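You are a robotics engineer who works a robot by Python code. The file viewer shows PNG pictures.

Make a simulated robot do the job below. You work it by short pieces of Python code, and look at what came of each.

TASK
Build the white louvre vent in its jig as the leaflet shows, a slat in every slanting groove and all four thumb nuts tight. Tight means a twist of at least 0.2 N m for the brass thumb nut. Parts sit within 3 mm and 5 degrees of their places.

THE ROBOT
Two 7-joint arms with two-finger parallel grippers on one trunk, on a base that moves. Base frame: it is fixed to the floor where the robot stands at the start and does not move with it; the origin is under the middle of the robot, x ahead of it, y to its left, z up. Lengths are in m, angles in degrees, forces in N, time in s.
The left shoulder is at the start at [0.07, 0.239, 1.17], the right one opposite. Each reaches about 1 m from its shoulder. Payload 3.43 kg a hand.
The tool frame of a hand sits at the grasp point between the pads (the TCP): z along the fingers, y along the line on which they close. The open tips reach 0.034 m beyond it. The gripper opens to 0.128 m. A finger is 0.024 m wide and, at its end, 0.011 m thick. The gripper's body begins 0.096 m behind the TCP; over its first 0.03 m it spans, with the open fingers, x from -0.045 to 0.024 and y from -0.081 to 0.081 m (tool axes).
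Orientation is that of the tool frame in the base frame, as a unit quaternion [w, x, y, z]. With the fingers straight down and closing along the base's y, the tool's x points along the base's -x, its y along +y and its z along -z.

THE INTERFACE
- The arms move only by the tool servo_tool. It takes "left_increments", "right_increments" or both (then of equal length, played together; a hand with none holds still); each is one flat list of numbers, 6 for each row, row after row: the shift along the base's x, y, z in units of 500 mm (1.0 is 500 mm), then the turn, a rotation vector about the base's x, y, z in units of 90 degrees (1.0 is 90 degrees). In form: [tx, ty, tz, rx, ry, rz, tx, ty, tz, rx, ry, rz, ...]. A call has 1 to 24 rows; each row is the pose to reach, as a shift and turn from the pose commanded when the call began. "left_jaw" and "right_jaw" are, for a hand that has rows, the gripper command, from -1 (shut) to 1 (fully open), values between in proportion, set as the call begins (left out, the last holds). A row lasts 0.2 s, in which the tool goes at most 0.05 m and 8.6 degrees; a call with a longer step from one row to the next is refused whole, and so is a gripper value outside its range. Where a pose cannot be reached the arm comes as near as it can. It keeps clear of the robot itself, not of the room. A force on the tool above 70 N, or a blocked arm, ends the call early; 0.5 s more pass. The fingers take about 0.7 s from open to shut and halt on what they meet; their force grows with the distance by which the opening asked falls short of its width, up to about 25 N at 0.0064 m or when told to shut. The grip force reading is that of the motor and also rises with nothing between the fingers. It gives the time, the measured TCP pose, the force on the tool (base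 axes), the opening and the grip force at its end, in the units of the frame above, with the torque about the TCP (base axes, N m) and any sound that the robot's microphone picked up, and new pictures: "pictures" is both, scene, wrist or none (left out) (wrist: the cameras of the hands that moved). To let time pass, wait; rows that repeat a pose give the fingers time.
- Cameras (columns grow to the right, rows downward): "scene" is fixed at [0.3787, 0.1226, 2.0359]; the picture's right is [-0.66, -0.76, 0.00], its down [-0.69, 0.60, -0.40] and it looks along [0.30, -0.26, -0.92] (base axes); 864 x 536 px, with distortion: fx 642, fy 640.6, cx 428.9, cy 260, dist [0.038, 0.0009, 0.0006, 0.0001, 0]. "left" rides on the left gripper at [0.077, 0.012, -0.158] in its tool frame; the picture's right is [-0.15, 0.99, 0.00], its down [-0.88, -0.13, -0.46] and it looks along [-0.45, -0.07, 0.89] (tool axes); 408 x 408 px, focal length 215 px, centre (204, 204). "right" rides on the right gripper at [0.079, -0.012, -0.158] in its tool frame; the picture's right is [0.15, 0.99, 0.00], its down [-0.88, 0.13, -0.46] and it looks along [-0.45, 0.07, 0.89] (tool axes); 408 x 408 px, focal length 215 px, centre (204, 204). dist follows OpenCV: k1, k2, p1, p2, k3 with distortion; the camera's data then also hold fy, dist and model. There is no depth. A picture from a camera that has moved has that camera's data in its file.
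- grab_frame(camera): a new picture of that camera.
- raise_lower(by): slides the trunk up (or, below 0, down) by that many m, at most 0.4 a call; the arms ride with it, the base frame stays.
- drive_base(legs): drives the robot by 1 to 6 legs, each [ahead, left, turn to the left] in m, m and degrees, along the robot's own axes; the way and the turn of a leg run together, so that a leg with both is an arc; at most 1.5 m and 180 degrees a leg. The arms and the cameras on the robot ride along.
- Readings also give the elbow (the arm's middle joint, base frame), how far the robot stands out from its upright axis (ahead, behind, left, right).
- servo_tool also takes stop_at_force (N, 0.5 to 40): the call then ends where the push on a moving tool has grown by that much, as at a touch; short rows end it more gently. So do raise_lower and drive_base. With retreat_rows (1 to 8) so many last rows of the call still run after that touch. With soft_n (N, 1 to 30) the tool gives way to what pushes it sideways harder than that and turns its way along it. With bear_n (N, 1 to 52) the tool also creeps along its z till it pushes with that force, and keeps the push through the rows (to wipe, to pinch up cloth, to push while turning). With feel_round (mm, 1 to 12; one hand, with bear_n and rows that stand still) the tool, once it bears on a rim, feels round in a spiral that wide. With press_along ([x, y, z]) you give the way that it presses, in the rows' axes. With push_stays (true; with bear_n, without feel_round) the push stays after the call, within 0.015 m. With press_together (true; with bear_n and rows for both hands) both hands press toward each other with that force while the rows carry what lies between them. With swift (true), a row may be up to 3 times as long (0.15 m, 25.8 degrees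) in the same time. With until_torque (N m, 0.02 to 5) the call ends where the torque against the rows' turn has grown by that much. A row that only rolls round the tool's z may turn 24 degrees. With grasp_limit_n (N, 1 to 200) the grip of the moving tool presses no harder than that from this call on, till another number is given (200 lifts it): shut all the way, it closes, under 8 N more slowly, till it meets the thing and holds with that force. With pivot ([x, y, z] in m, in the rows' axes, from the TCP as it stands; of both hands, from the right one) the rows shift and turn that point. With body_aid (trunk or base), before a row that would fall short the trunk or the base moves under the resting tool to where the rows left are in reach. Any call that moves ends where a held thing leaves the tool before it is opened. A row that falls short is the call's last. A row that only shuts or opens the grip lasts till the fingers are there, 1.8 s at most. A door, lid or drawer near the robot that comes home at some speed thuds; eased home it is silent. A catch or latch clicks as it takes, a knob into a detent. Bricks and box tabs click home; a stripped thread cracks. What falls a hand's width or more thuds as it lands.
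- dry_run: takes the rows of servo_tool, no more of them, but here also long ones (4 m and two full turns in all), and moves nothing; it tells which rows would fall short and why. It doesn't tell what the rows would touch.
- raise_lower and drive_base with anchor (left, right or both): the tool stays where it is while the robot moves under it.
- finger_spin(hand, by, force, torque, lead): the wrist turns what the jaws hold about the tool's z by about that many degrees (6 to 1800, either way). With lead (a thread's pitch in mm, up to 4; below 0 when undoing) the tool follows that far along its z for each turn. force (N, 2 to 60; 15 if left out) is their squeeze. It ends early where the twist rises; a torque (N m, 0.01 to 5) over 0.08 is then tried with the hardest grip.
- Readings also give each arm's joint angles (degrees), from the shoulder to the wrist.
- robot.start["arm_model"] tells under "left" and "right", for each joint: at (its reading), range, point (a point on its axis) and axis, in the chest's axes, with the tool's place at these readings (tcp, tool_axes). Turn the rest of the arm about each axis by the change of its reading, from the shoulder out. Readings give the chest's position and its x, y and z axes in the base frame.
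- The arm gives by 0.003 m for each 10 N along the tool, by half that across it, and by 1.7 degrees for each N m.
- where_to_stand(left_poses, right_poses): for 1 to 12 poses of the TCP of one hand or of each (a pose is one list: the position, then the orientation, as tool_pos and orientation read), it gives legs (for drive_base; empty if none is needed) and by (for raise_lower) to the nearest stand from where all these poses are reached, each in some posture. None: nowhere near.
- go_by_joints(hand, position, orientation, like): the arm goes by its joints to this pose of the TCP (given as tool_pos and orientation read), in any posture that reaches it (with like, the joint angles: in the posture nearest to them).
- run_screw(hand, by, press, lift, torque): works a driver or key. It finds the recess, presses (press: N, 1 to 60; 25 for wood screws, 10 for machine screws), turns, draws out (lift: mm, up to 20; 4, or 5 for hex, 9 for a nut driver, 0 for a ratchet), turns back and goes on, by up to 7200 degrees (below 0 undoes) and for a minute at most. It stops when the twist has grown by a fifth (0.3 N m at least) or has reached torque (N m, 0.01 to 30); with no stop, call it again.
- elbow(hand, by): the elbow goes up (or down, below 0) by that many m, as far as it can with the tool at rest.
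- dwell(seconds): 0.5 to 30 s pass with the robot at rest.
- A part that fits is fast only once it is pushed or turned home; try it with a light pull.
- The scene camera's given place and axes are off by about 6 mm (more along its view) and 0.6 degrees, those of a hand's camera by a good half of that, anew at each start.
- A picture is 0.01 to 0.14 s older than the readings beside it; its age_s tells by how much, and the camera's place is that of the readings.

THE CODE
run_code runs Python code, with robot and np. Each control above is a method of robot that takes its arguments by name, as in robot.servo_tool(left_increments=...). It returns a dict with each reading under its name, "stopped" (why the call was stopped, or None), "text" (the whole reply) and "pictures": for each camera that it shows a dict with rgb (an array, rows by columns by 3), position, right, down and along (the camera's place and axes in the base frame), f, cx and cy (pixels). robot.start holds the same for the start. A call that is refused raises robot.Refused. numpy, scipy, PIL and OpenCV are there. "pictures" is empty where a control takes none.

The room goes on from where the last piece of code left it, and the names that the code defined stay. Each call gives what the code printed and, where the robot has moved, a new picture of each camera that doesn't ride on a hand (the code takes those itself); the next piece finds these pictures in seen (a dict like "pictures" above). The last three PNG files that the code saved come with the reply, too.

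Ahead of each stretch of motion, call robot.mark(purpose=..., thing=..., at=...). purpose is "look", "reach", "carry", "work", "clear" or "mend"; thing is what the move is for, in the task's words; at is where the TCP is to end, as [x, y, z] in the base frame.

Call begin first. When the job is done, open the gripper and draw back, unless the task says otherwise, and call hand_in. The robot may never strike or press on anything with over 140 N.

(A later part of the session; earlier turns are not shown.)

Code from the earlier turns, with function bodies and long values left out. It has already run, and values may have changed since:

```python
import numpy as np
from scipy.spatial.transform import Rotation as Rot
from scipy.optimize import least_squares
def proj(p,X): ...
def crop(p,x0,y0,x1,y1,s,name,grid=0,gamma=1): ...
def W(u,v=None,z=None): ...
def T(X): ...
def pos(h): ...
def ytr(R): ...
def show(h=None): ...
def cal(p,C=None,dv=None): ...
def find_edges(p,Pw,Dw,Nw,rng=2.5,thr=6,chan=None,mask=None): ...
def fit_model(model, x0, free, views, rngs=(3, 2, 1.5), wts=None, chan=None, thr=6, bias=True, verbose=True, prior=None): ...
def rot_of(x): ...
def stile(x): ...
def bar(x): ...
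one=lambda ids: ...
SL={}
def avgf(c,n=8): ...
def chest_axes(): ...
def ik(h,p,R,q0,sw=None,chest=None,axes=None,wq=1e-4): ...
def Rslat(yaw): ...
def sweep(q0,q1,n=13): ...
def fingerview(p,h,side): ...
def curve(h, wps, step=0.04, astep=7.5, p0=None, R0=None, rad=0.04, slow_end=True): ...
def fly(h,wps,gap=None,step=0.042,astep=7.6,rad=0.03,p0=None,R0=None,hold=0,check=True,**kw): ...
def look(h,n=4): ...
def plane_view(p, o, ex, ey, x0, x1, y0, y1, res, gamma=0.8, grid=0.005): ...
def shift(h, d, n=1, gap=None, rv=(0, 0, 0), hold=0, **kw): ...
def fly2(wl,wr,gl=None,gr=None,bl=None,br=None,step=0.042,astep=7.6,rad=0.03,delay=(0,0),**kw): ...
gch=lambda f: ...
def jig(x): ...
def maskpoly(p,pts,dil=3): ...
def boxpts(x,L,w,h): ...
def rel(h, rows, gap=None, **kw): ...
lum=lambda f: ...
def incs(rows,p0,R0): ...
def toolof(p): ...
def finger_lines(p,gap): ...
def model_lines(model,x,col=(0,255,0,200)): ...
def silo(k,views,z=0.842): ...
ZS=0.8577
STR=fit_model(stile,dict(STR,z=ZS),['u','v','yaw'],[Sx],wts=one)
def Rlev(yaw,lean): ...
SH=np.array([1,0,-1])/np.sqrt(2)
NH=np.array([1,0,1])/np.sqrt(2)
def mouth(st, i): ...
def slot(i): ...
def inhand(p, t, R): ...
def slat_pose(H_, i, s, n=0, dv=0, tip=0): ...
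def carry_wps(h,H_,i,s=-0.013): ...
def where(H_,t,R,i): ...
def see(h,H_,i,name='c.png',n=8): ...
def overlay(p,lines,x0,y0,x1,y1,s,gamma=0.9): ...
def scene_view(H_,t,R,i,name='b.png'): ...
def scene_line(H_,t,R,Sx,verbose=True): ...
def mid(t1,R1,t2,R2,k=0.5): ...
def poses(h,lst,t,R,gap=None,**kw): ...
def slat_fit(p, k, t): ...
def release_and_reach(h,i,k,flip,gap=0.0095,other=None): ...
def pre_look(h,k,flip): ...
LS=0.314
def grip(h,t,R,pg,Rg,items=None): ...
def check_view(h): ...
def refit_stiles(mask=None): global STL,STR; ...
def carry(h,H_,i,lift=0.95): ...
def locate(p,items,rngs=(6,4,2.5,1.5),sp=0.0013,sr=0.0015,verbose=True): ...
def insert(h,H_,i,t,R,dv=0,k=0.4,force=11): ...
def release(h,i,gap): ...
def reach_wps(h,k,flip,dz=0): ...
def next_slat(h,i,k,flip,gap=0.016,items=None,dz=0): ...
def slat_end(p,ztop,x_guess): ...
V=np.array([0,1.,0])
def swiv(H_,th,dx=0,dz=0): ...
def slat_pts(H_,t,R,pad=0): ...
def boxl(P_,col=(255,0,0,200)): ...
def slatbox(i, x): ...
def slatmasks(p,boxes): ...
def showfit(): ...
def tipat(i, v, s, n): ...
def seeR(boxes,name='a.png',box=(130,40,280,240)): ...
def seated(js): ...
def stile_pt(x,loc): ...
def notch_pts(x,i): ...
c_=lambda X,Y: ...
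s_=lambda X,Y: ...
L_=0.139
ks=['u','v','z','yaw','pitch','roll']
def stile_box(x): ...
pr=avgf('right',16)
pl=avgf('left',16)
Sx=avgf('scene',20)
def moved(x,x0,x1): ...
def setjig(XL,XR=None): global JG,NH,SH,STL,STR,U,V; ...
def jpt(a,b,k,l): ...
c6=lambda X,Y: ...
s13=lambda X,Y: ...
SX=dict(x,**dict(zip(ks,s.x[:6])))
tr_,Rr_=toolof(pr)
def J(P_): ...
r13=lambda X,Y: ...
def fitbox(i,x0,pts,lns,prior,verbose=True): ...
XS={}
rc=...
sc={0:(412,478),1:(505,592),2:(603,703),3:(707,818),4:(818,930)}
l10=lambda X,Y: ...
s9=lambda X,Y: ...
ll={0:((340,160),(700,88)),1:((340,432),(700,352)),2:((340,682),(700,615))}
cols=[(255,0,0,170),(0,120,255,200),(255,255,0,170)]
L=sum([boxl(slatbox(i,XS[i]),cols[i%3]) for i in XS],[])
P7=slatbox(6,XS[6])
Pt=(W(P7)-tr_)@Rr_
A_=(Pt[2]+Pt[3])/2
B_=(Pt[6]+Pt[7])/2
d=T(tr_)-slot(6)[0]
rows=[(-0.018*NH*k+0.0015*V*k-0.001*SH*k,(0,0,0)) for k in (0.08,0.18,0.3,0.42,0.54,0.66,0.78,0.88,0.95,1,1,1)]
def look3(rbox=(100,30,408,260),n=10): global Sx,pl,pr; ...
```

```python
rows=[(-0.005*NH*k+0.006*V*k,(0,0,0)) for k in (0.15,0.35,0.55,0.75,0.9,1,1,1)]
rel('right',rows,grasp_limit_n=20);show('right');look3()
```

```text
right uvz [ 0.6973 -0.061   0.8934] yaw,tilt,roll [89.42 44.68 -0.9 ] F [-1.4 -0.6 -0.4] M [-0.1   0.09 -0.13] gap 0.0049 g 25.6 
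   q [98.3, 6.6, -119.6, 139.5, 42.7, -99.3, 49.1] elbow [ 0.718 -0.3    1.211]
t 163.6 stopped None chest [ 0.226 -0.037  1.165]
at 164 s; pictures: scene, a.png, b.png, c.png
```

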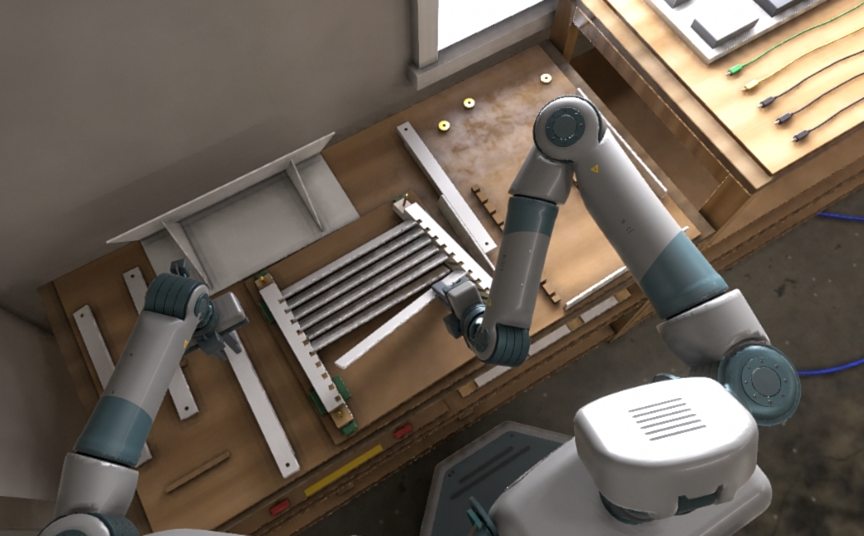

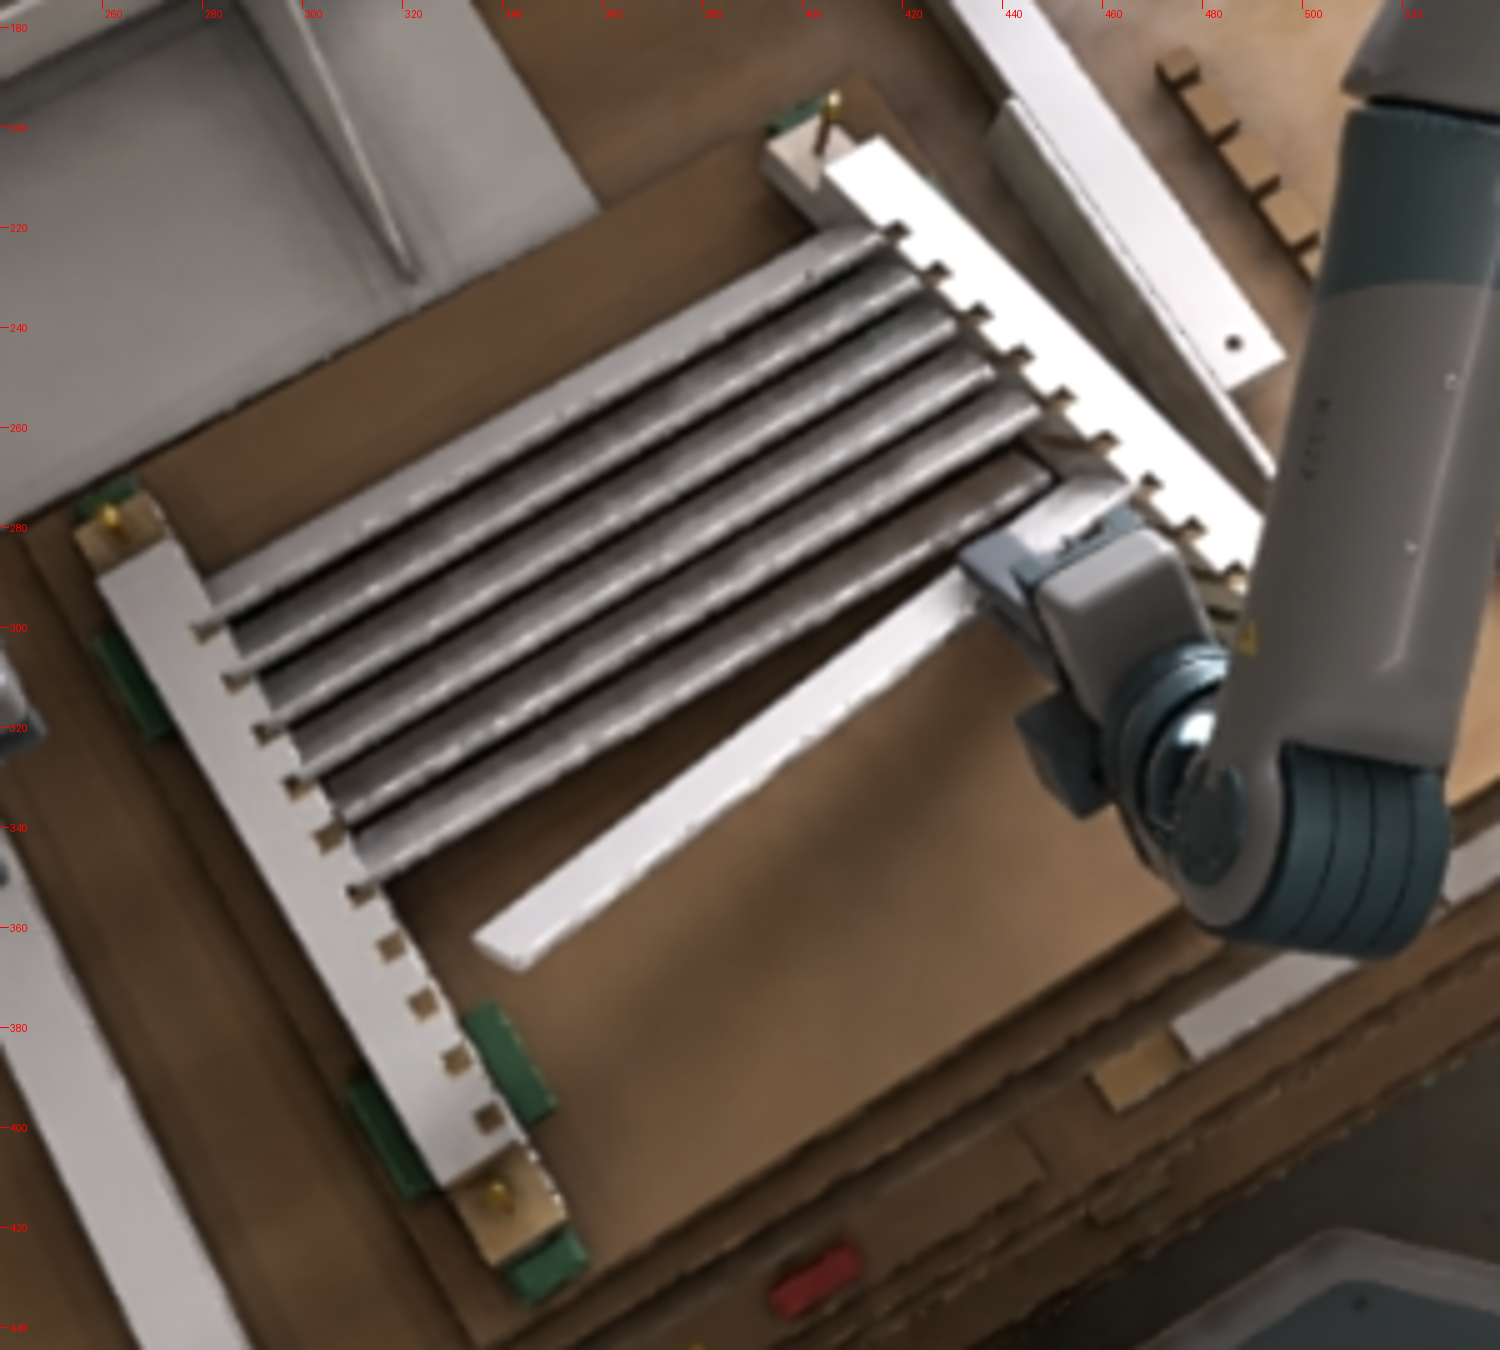

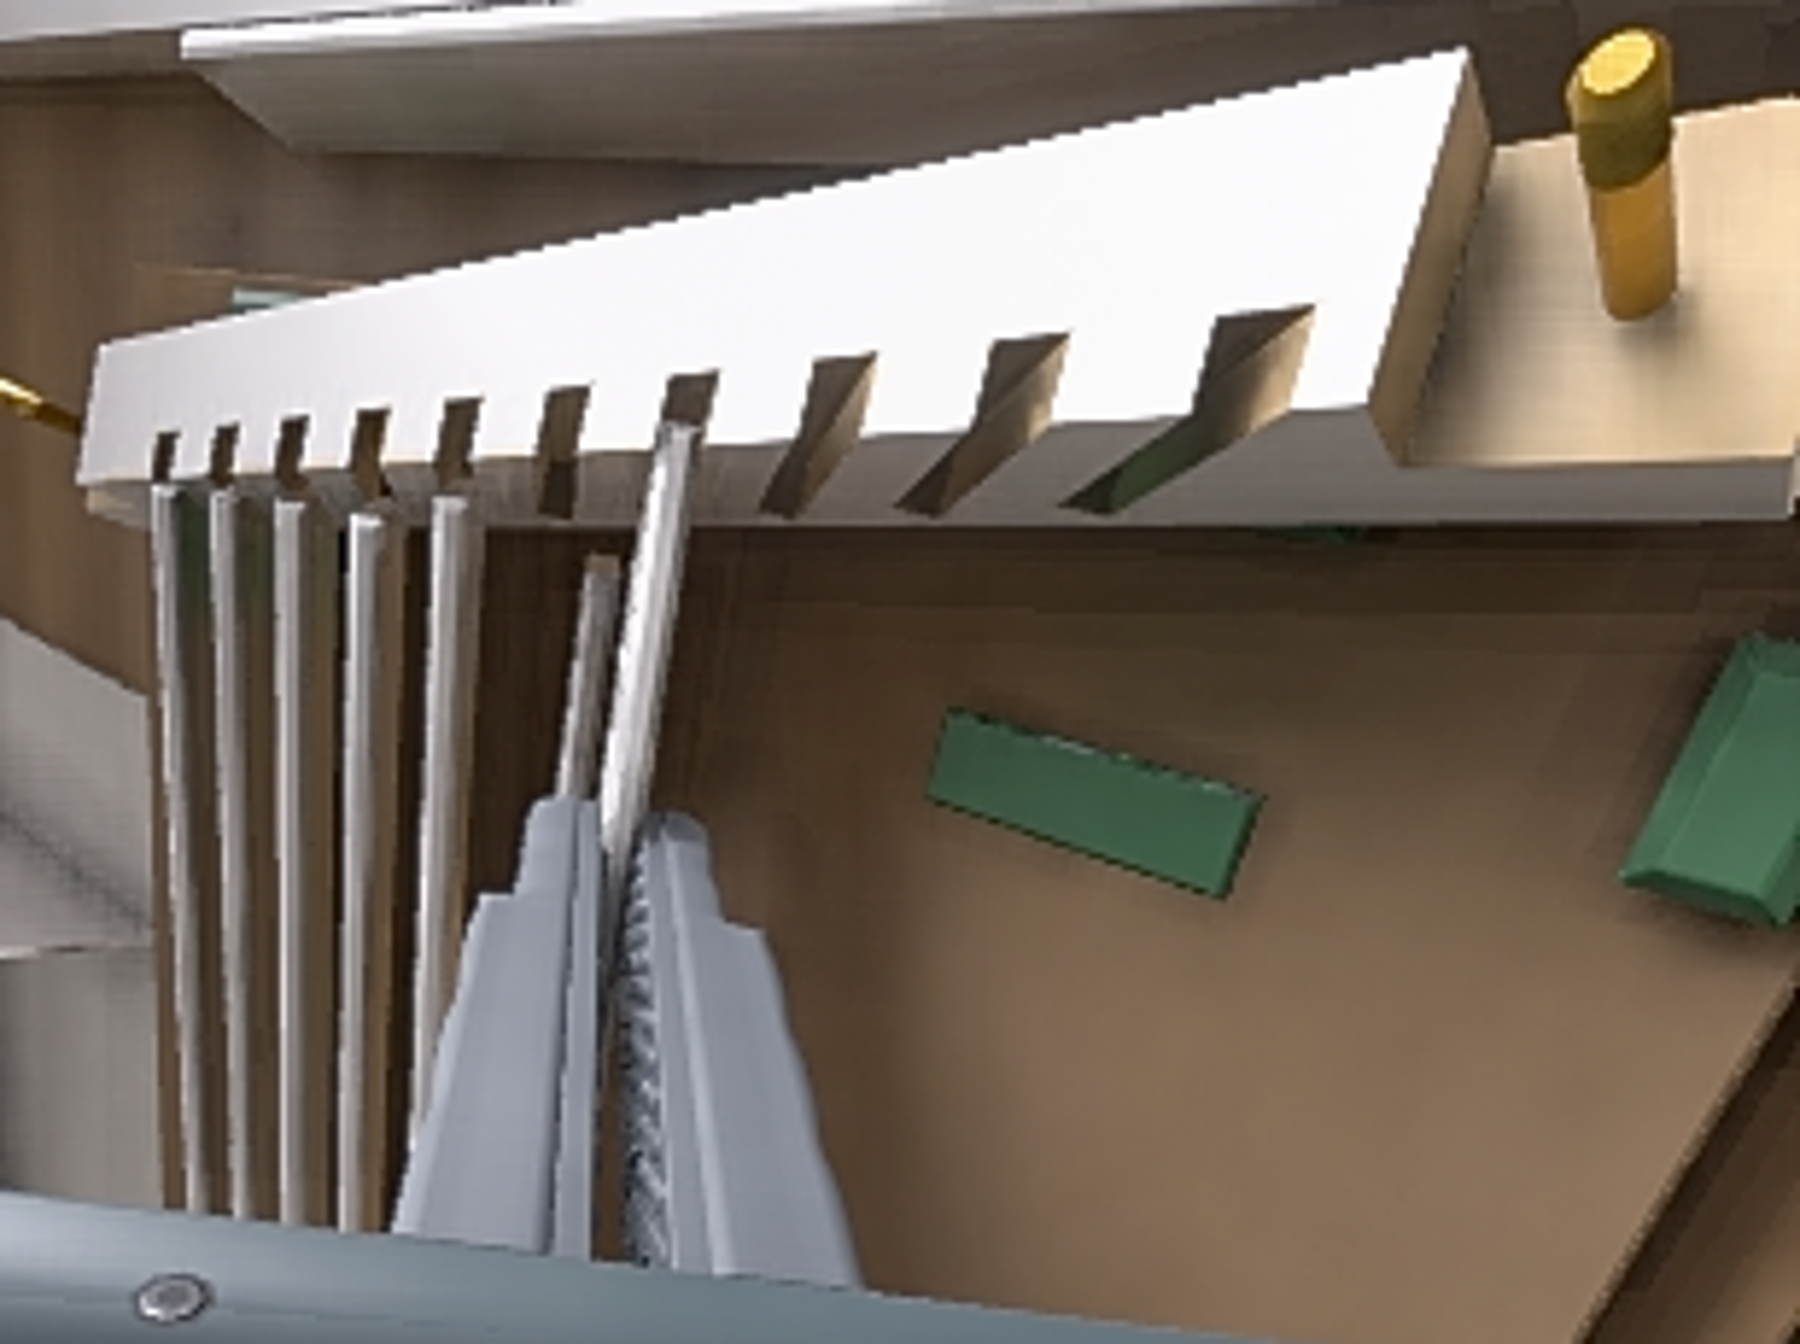

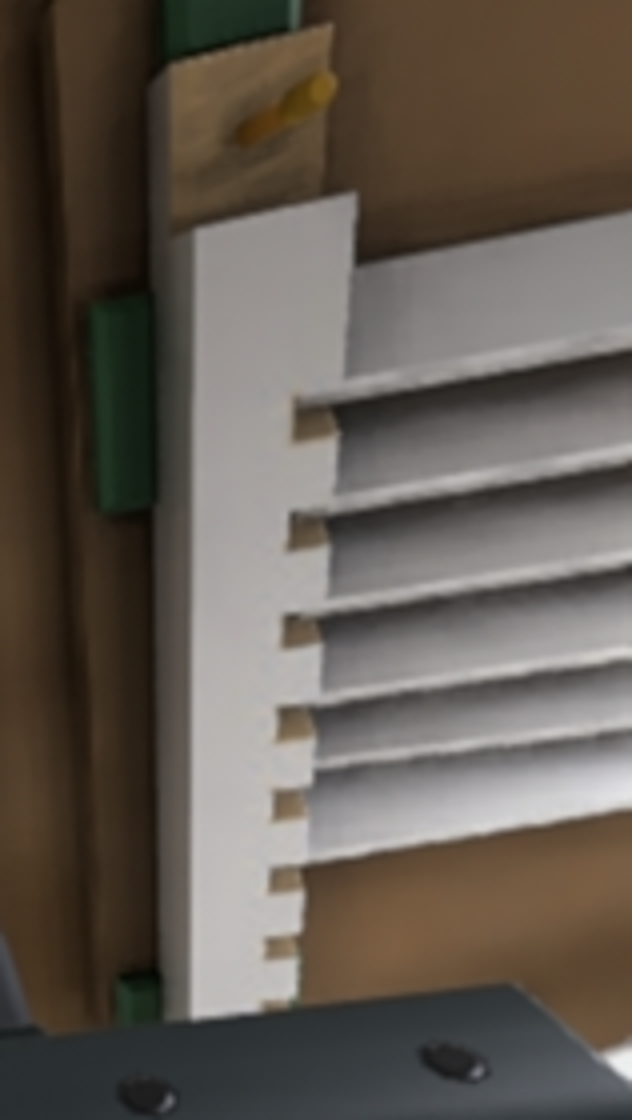

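```python
D7=V*np.cos(np.radians(17))-SH*np.sin(np.radians(17))
rows=[(D7*d-0.0006*NH*min(1,d/0.004),(0,0,0)) for d in (0.0015,0.003,0.005,0.008,0.012,0.017,0.022)]
rel('right',rows,grasp_limit_n=200);show('right');look3((80,0,408,245))
```

```text
right uvz [ 0.6923 -0.0398  0.8946] yaw,tilt,roll [89.78 44.98 -0.2 ] F [ 0.4 -0.2 -0.6] M [-0.02 -0.02  0.02] gap 0.0049 g 25.4 
   q [98.5, 3.5, -118.1, 138.3, 44.6, -100.2, 50.3] elbow [ 0.719 -0.274  1.21 ]
t 165.5 stopped None chest [ 0.226 -0.038  1.163]
at 166 s; pictures: scene, a.png, b.png, c.png
```

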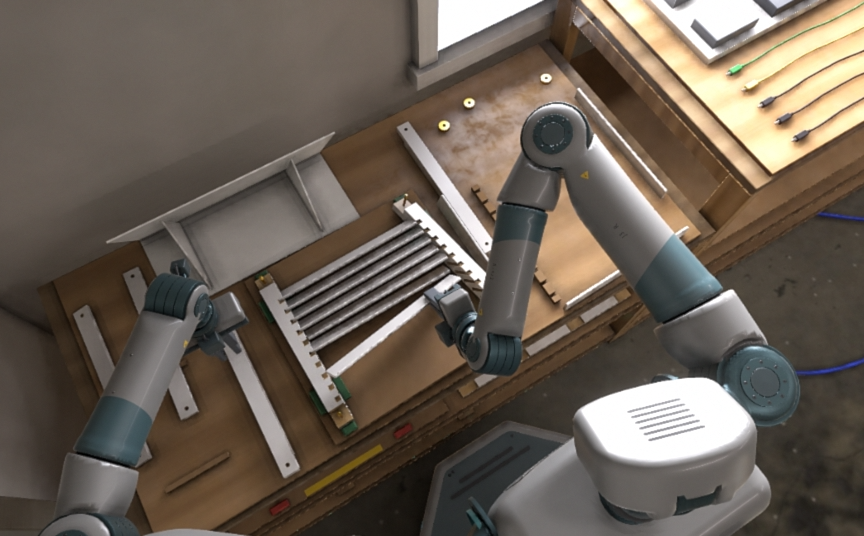

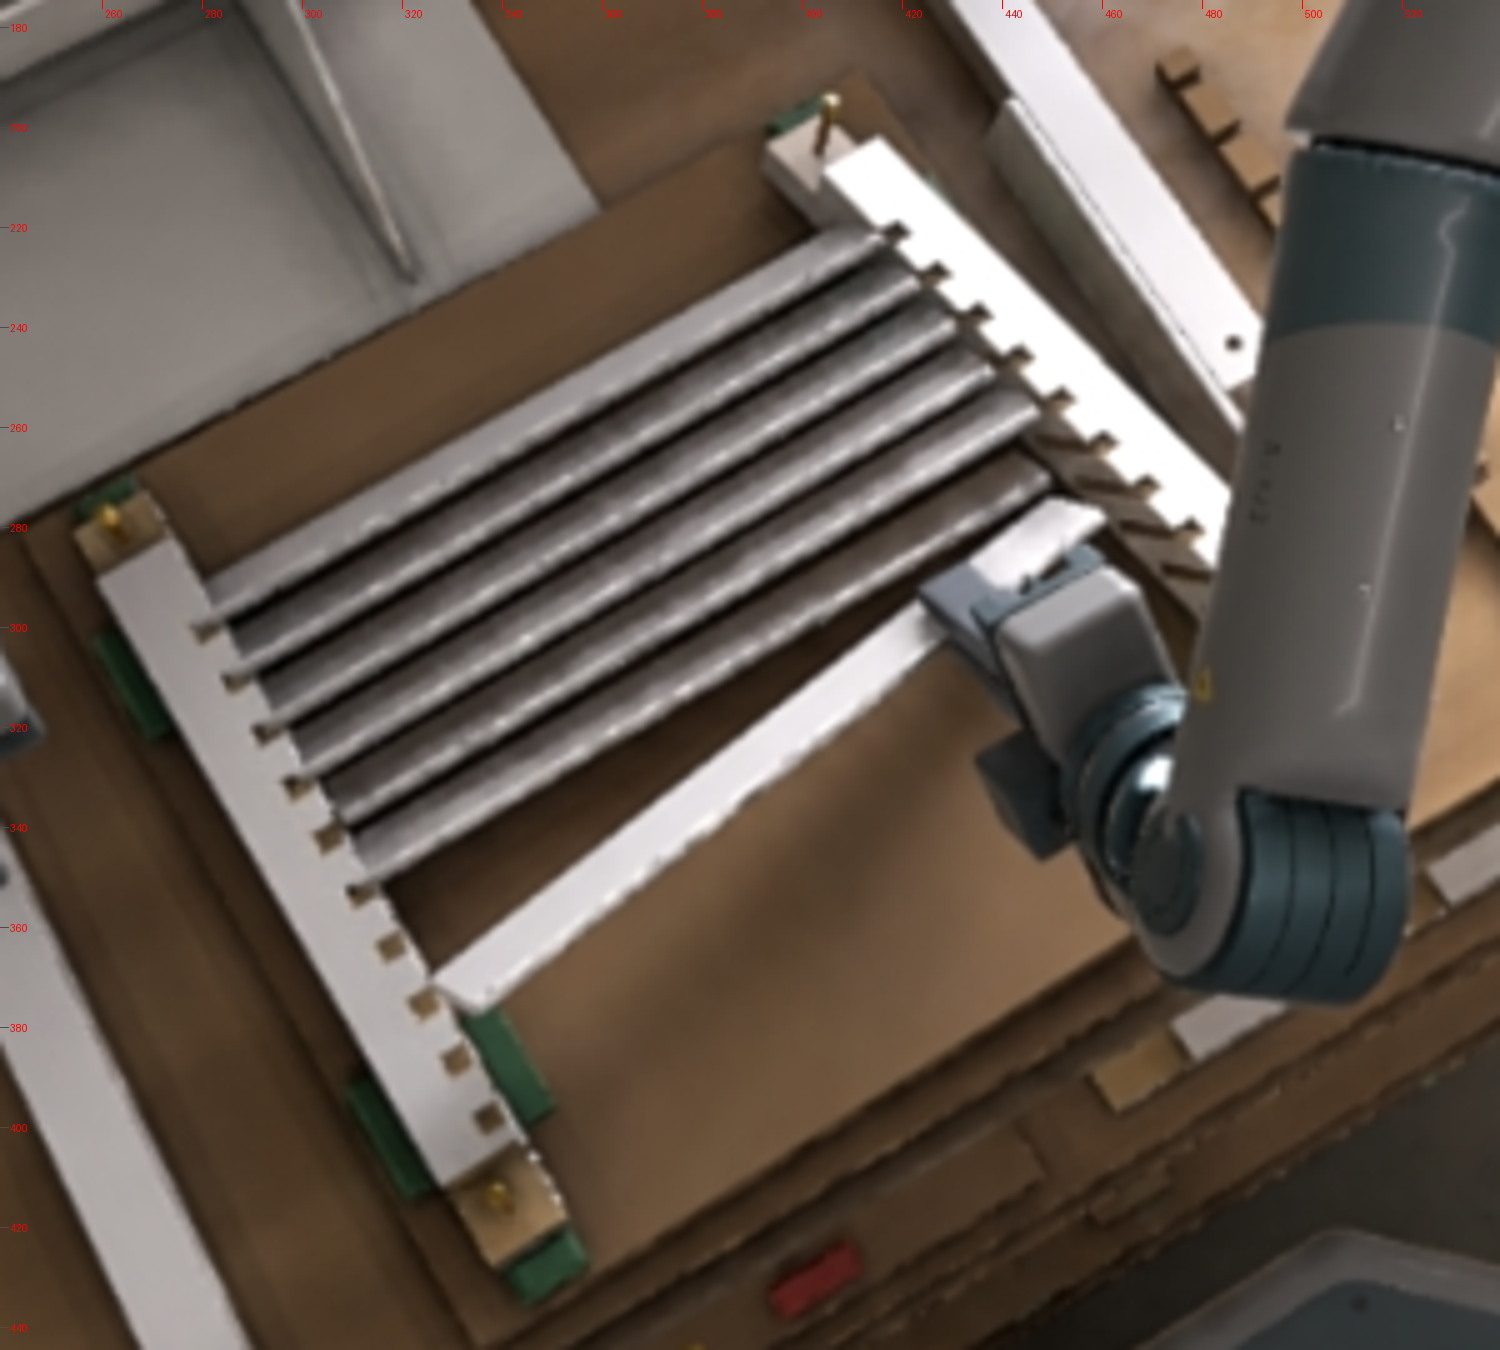

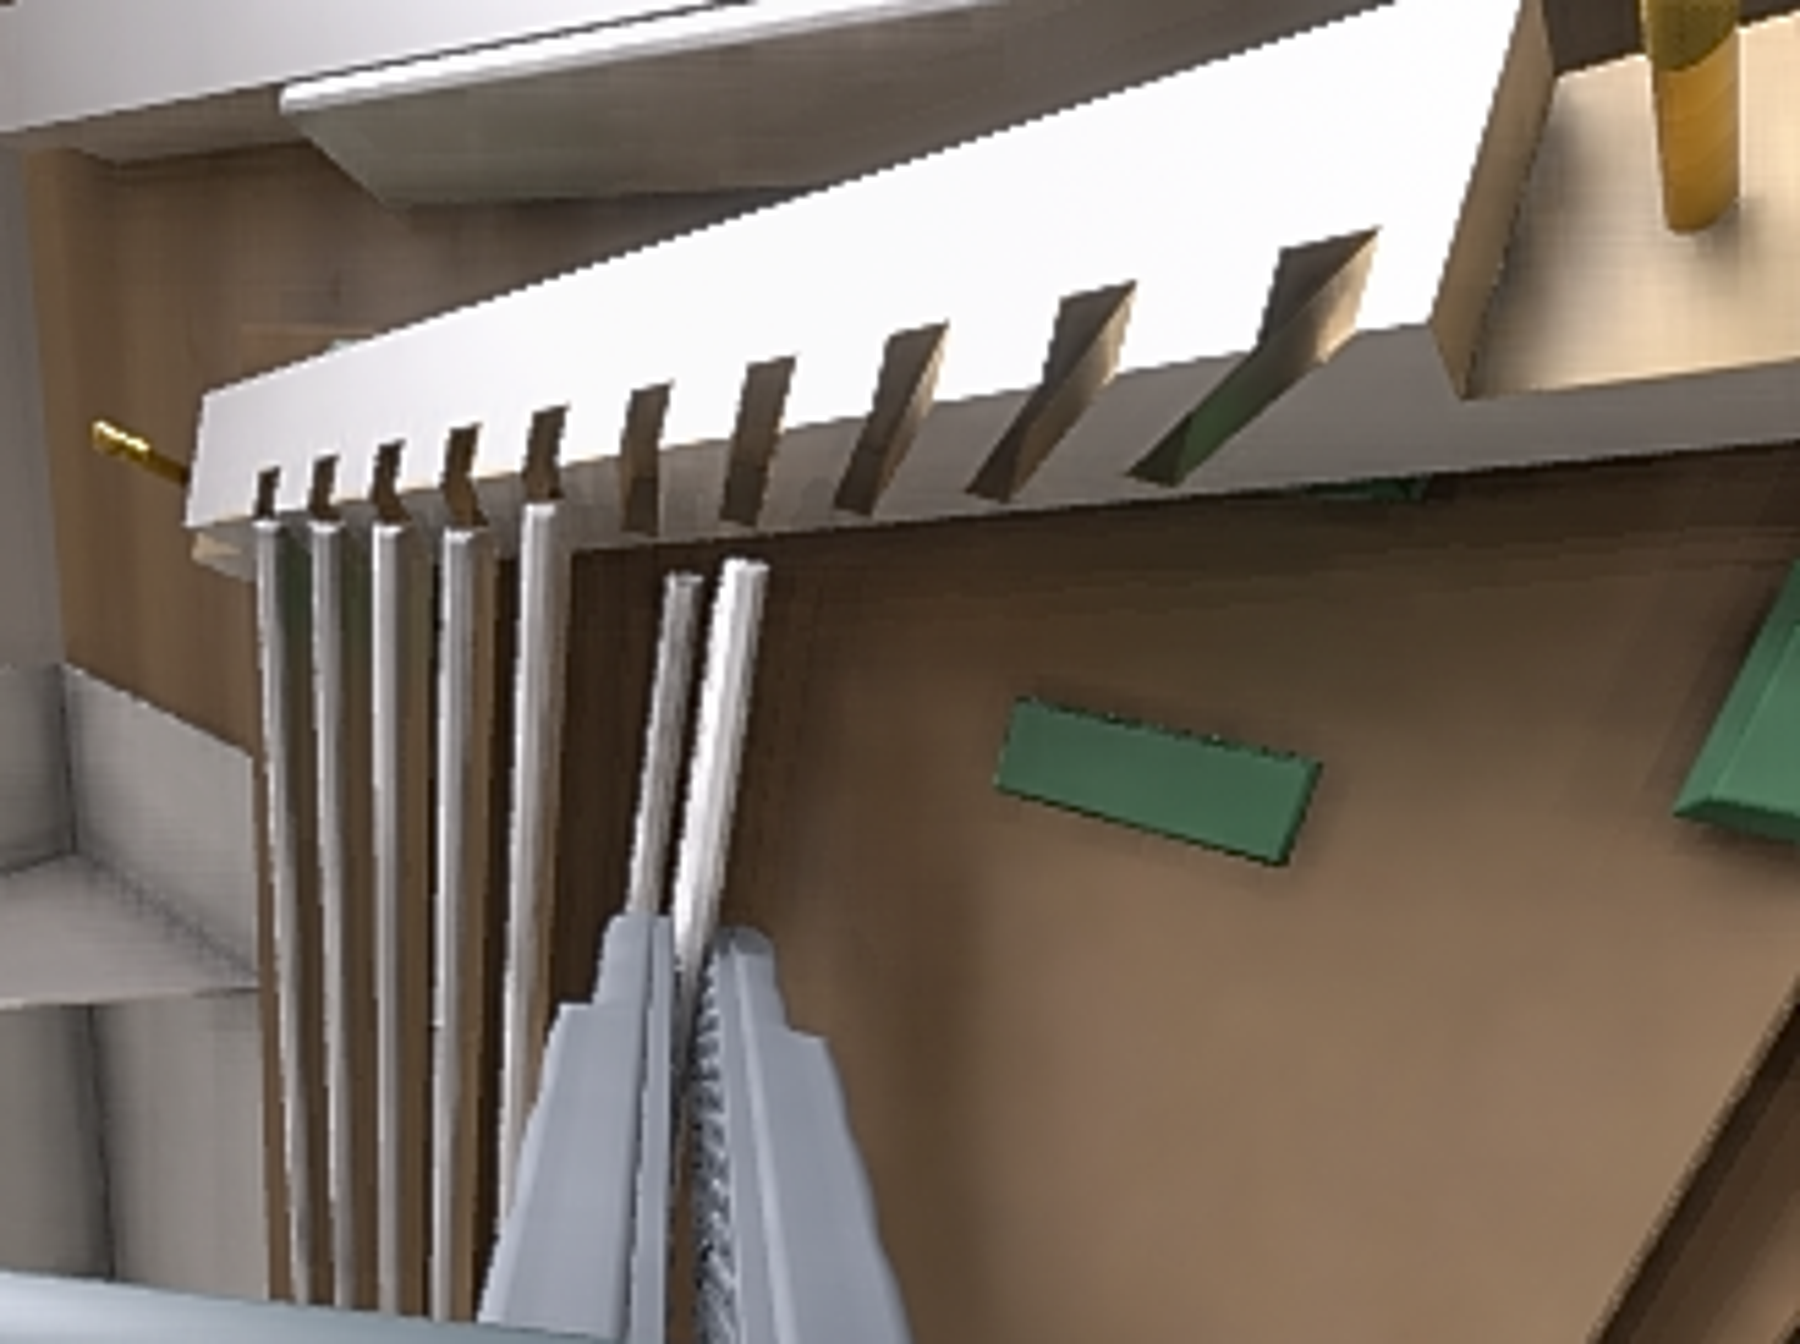

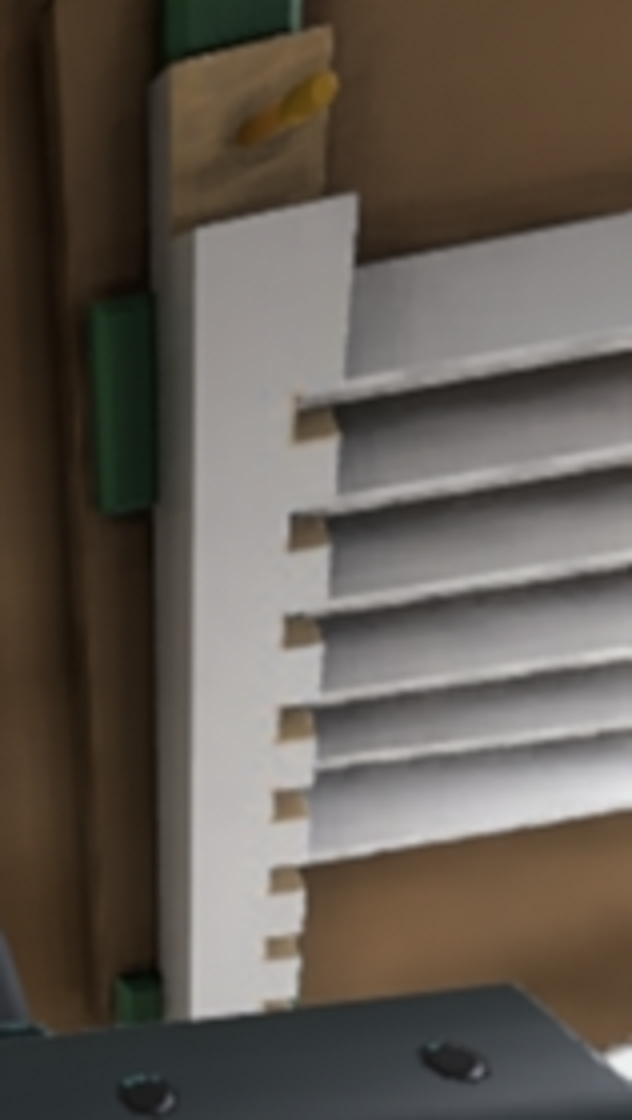

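```python
pr=avgf('right',14);Sx=avgf('scene',16);Sx['mask']=np.zeros(Sx['rgb'].shape[:2],bool)
k_=1800/328;cr=lambda X,Y:(80+X/k_-.5,Y/k_-.5)
anch=[(jpt(-1,-1,1,-1),cr(1020,698)),(jpt(-1,-1,-1,-1),cr(1324,763)),(jpt(-1,-1,-1,1),cr(1283,866)),(jpt(-1,-1,1,1),cr(995,786))]
x=dict(STR,pitch=0,roll=0);obs=[]
for i,px in {9:[(1283,250),(1380,228),(1258,350),(1345,336)],8:[(1062,298),(1137,281),(1040,388),(1112,378)],7:[(888,337),(948,322),(870,416),(928,407)],5:[(633,390),(672,382),(621,452),(660,447)],0:[(262,470),(280,466),(255,517),(273,515)]}.items():
    for l,q in zip(notch_pts(x,i),px):obs.append((pr,l,cr(*q)))
obs+=[(pr,(-L_,0.016,0),cr(205,395)),(pr,(-L_,-0.016,0),cr(187,527)),(pr,(L_,-0.016,0),cr(1430,322)),(pr,(L_,-0.016,-0.016),cr(1466,398))]
so=[((-L_,0.016,0),s_(881,138)),((-L_,-0.016,0),s_(823,169)),((-0.171,-0.016,-0.016),s_(764,153))]+[(notch_pts(x,i).mean(0),s_(*q)) for i,q in enumerate([(896,232),(936,273),(977,315),(1018,357),(1060,400),(1102,443),(1145,487),(1188,531)])]
def f(a):
    y=dict(x,**dict(zip(ks,a[:6])));q=cal(pr,None,a[6:])
    return np.r_[np.concatenate([proj(q,W(stile_pt(y,l)))[0]-uv for p,l,uv in obs])/0.6,np.concatenate([proj(cal(Sx),W(stile_pt(y,l)))[0]-uv for l,uv in so])/0.35,np.concatenate([proj(q,W(P_))[0]-uv for P_,uv in anch])/0.5,a[6:9]/0.002,a[9:]/0.003]
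s=least_squares(f,[SX[k] for k in ks]+[0]*6,x_scale=[.001]*3+[.3]*3+[.001]*6,loss='soft_l1');print(s.x.round(4),s.fun.round(1))
pr['dv']=s.x[6:].copy();SX=dict(x,**dict(zip(ks,s.x[:6])));tr_,Rr_=toolof(pr);print(T(tr_),ytr(Rr_))
SX=fit_model(stile,SX,ks,[pr,Sx],rngs=(2,1.5))
def stile_report(SX):
    for nm,l in(('far end inner bottom',(-0.171,-0.016,-0.032)),('far end outer bottom',(-0.171,0.016,-0.032)),('near end inner bottom',(0.171,-0.016,-0.032)),('near end outer bottom',(0.171,0.016,-0.032)),('com',(0,0,-0.017))):print(nm,J(stile_pt(SX,l)))
stile_report(SX)
def hmodel(a):  # xa of lead corner, z of it, swivel
    Rm=Rot.from_euler('y',-a[2],degrees=True).as_matrix();A_=np.array([a[0],0,a[1]]);return dict(A=A_,B=A_-LS*Rm[:,0],w=0.033*Rm[:,2])
o7=[(pr,2,cr(722,560)),(pr,3,cr(770,562)),(Sx,4,s_(432,980)),(Sx,6,s_(475,1008)),(Sx,0,s_(1052,497)),(Sx,2,s_(1103,515))]
def f(a):
    P_=W(slat_pts(hmodel(a),tr_,Rr_))[[1,0,3,2,5,4,7,6]];return np.concatenate([proj(cal(p),P_[k])[0]-uv for p,k,uv in o7])
s=least_squares(f,[0.06,0.07,17],x_scale=[.001,.001,.3]);print(s.x,s.fun.round(1));H7=hmodel(s.x);SW7=s.x[2]
L=boxl(slat_pts(H7,tr_,Rr_))+model_lines(stile,SX)+stile_box(SX)
overlay(pr,L,80,0,408,245,5.5,0.8).save('a.png');overlay(Sx,L,300,185,510,390,7,0.9).save('b.png')
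```

```text
[  0.7726  -0.1324   0.8664 190.0181  -0.1343 -15.5519  -0.0032   0.0006   0.0006   0.0005   0.0009  -0.0018] [-1.8  0.1 -0.3  0.1 -2.3  0.5  1.4 -0.2 -0.8 -0.1  0.5 -0.2 -0.5 -0.4  1.1 -1.2 -0.3 -0.6  0.7 -0.2 -0.1 -0.5  1.1 -0.8 -0.5  0.1  0.7 -0.3 -0.6  1.2  0.4
  0.6 -0.4  0.2  0.5  0.  -0.2 -0.3  0.5 -0.7 -0.4 -0.9 -0.5  0.1 -0.5  0.1 -2.1  0.8 -1.5 -0.2 -1.2  1.3  0.5 -5.3 -0.   0.8  0.2  0.9  0.1  0.8  0.3  0.9
  0.2  0.7  0.3  0.9  0.2  0.7  0.4  0.9  1.5  0.7 -0.   0.3  1.4  0.3  2.5  1.5 -1.6  0.3  0.3  0.2  0.3 -0.6]
[ 0.6906238  -0.04132042  0.89702616] [89.76 44.99 -0.17]
{'u': 0.7727, 'v': -0.1325, 'z': 0.866, 'yaw': 190.03, 'pitch': -0.09, 'roll': -17.34} bias [0.14 0.36] n [137, 112] med 0.26
far end inner bottom [165.8  28.2  14.3]
far end outer bottom [170.4  -2.    4.8]
near end inner bottom [-172.2  -23.9   14.8]
near end outer bottom [-167.6  -54.1    5.3]
com [ -0.2 -17.3  24.1]
[ 0.05874211  0.0677378  17.18146322] [ 1.3 -0.8 -0.3  0.  -0.7  0.8 -0.2  0.1 -0.6  0.8 -0.2 -0.4]
at 166 s; pictures: a.png, b.png
```

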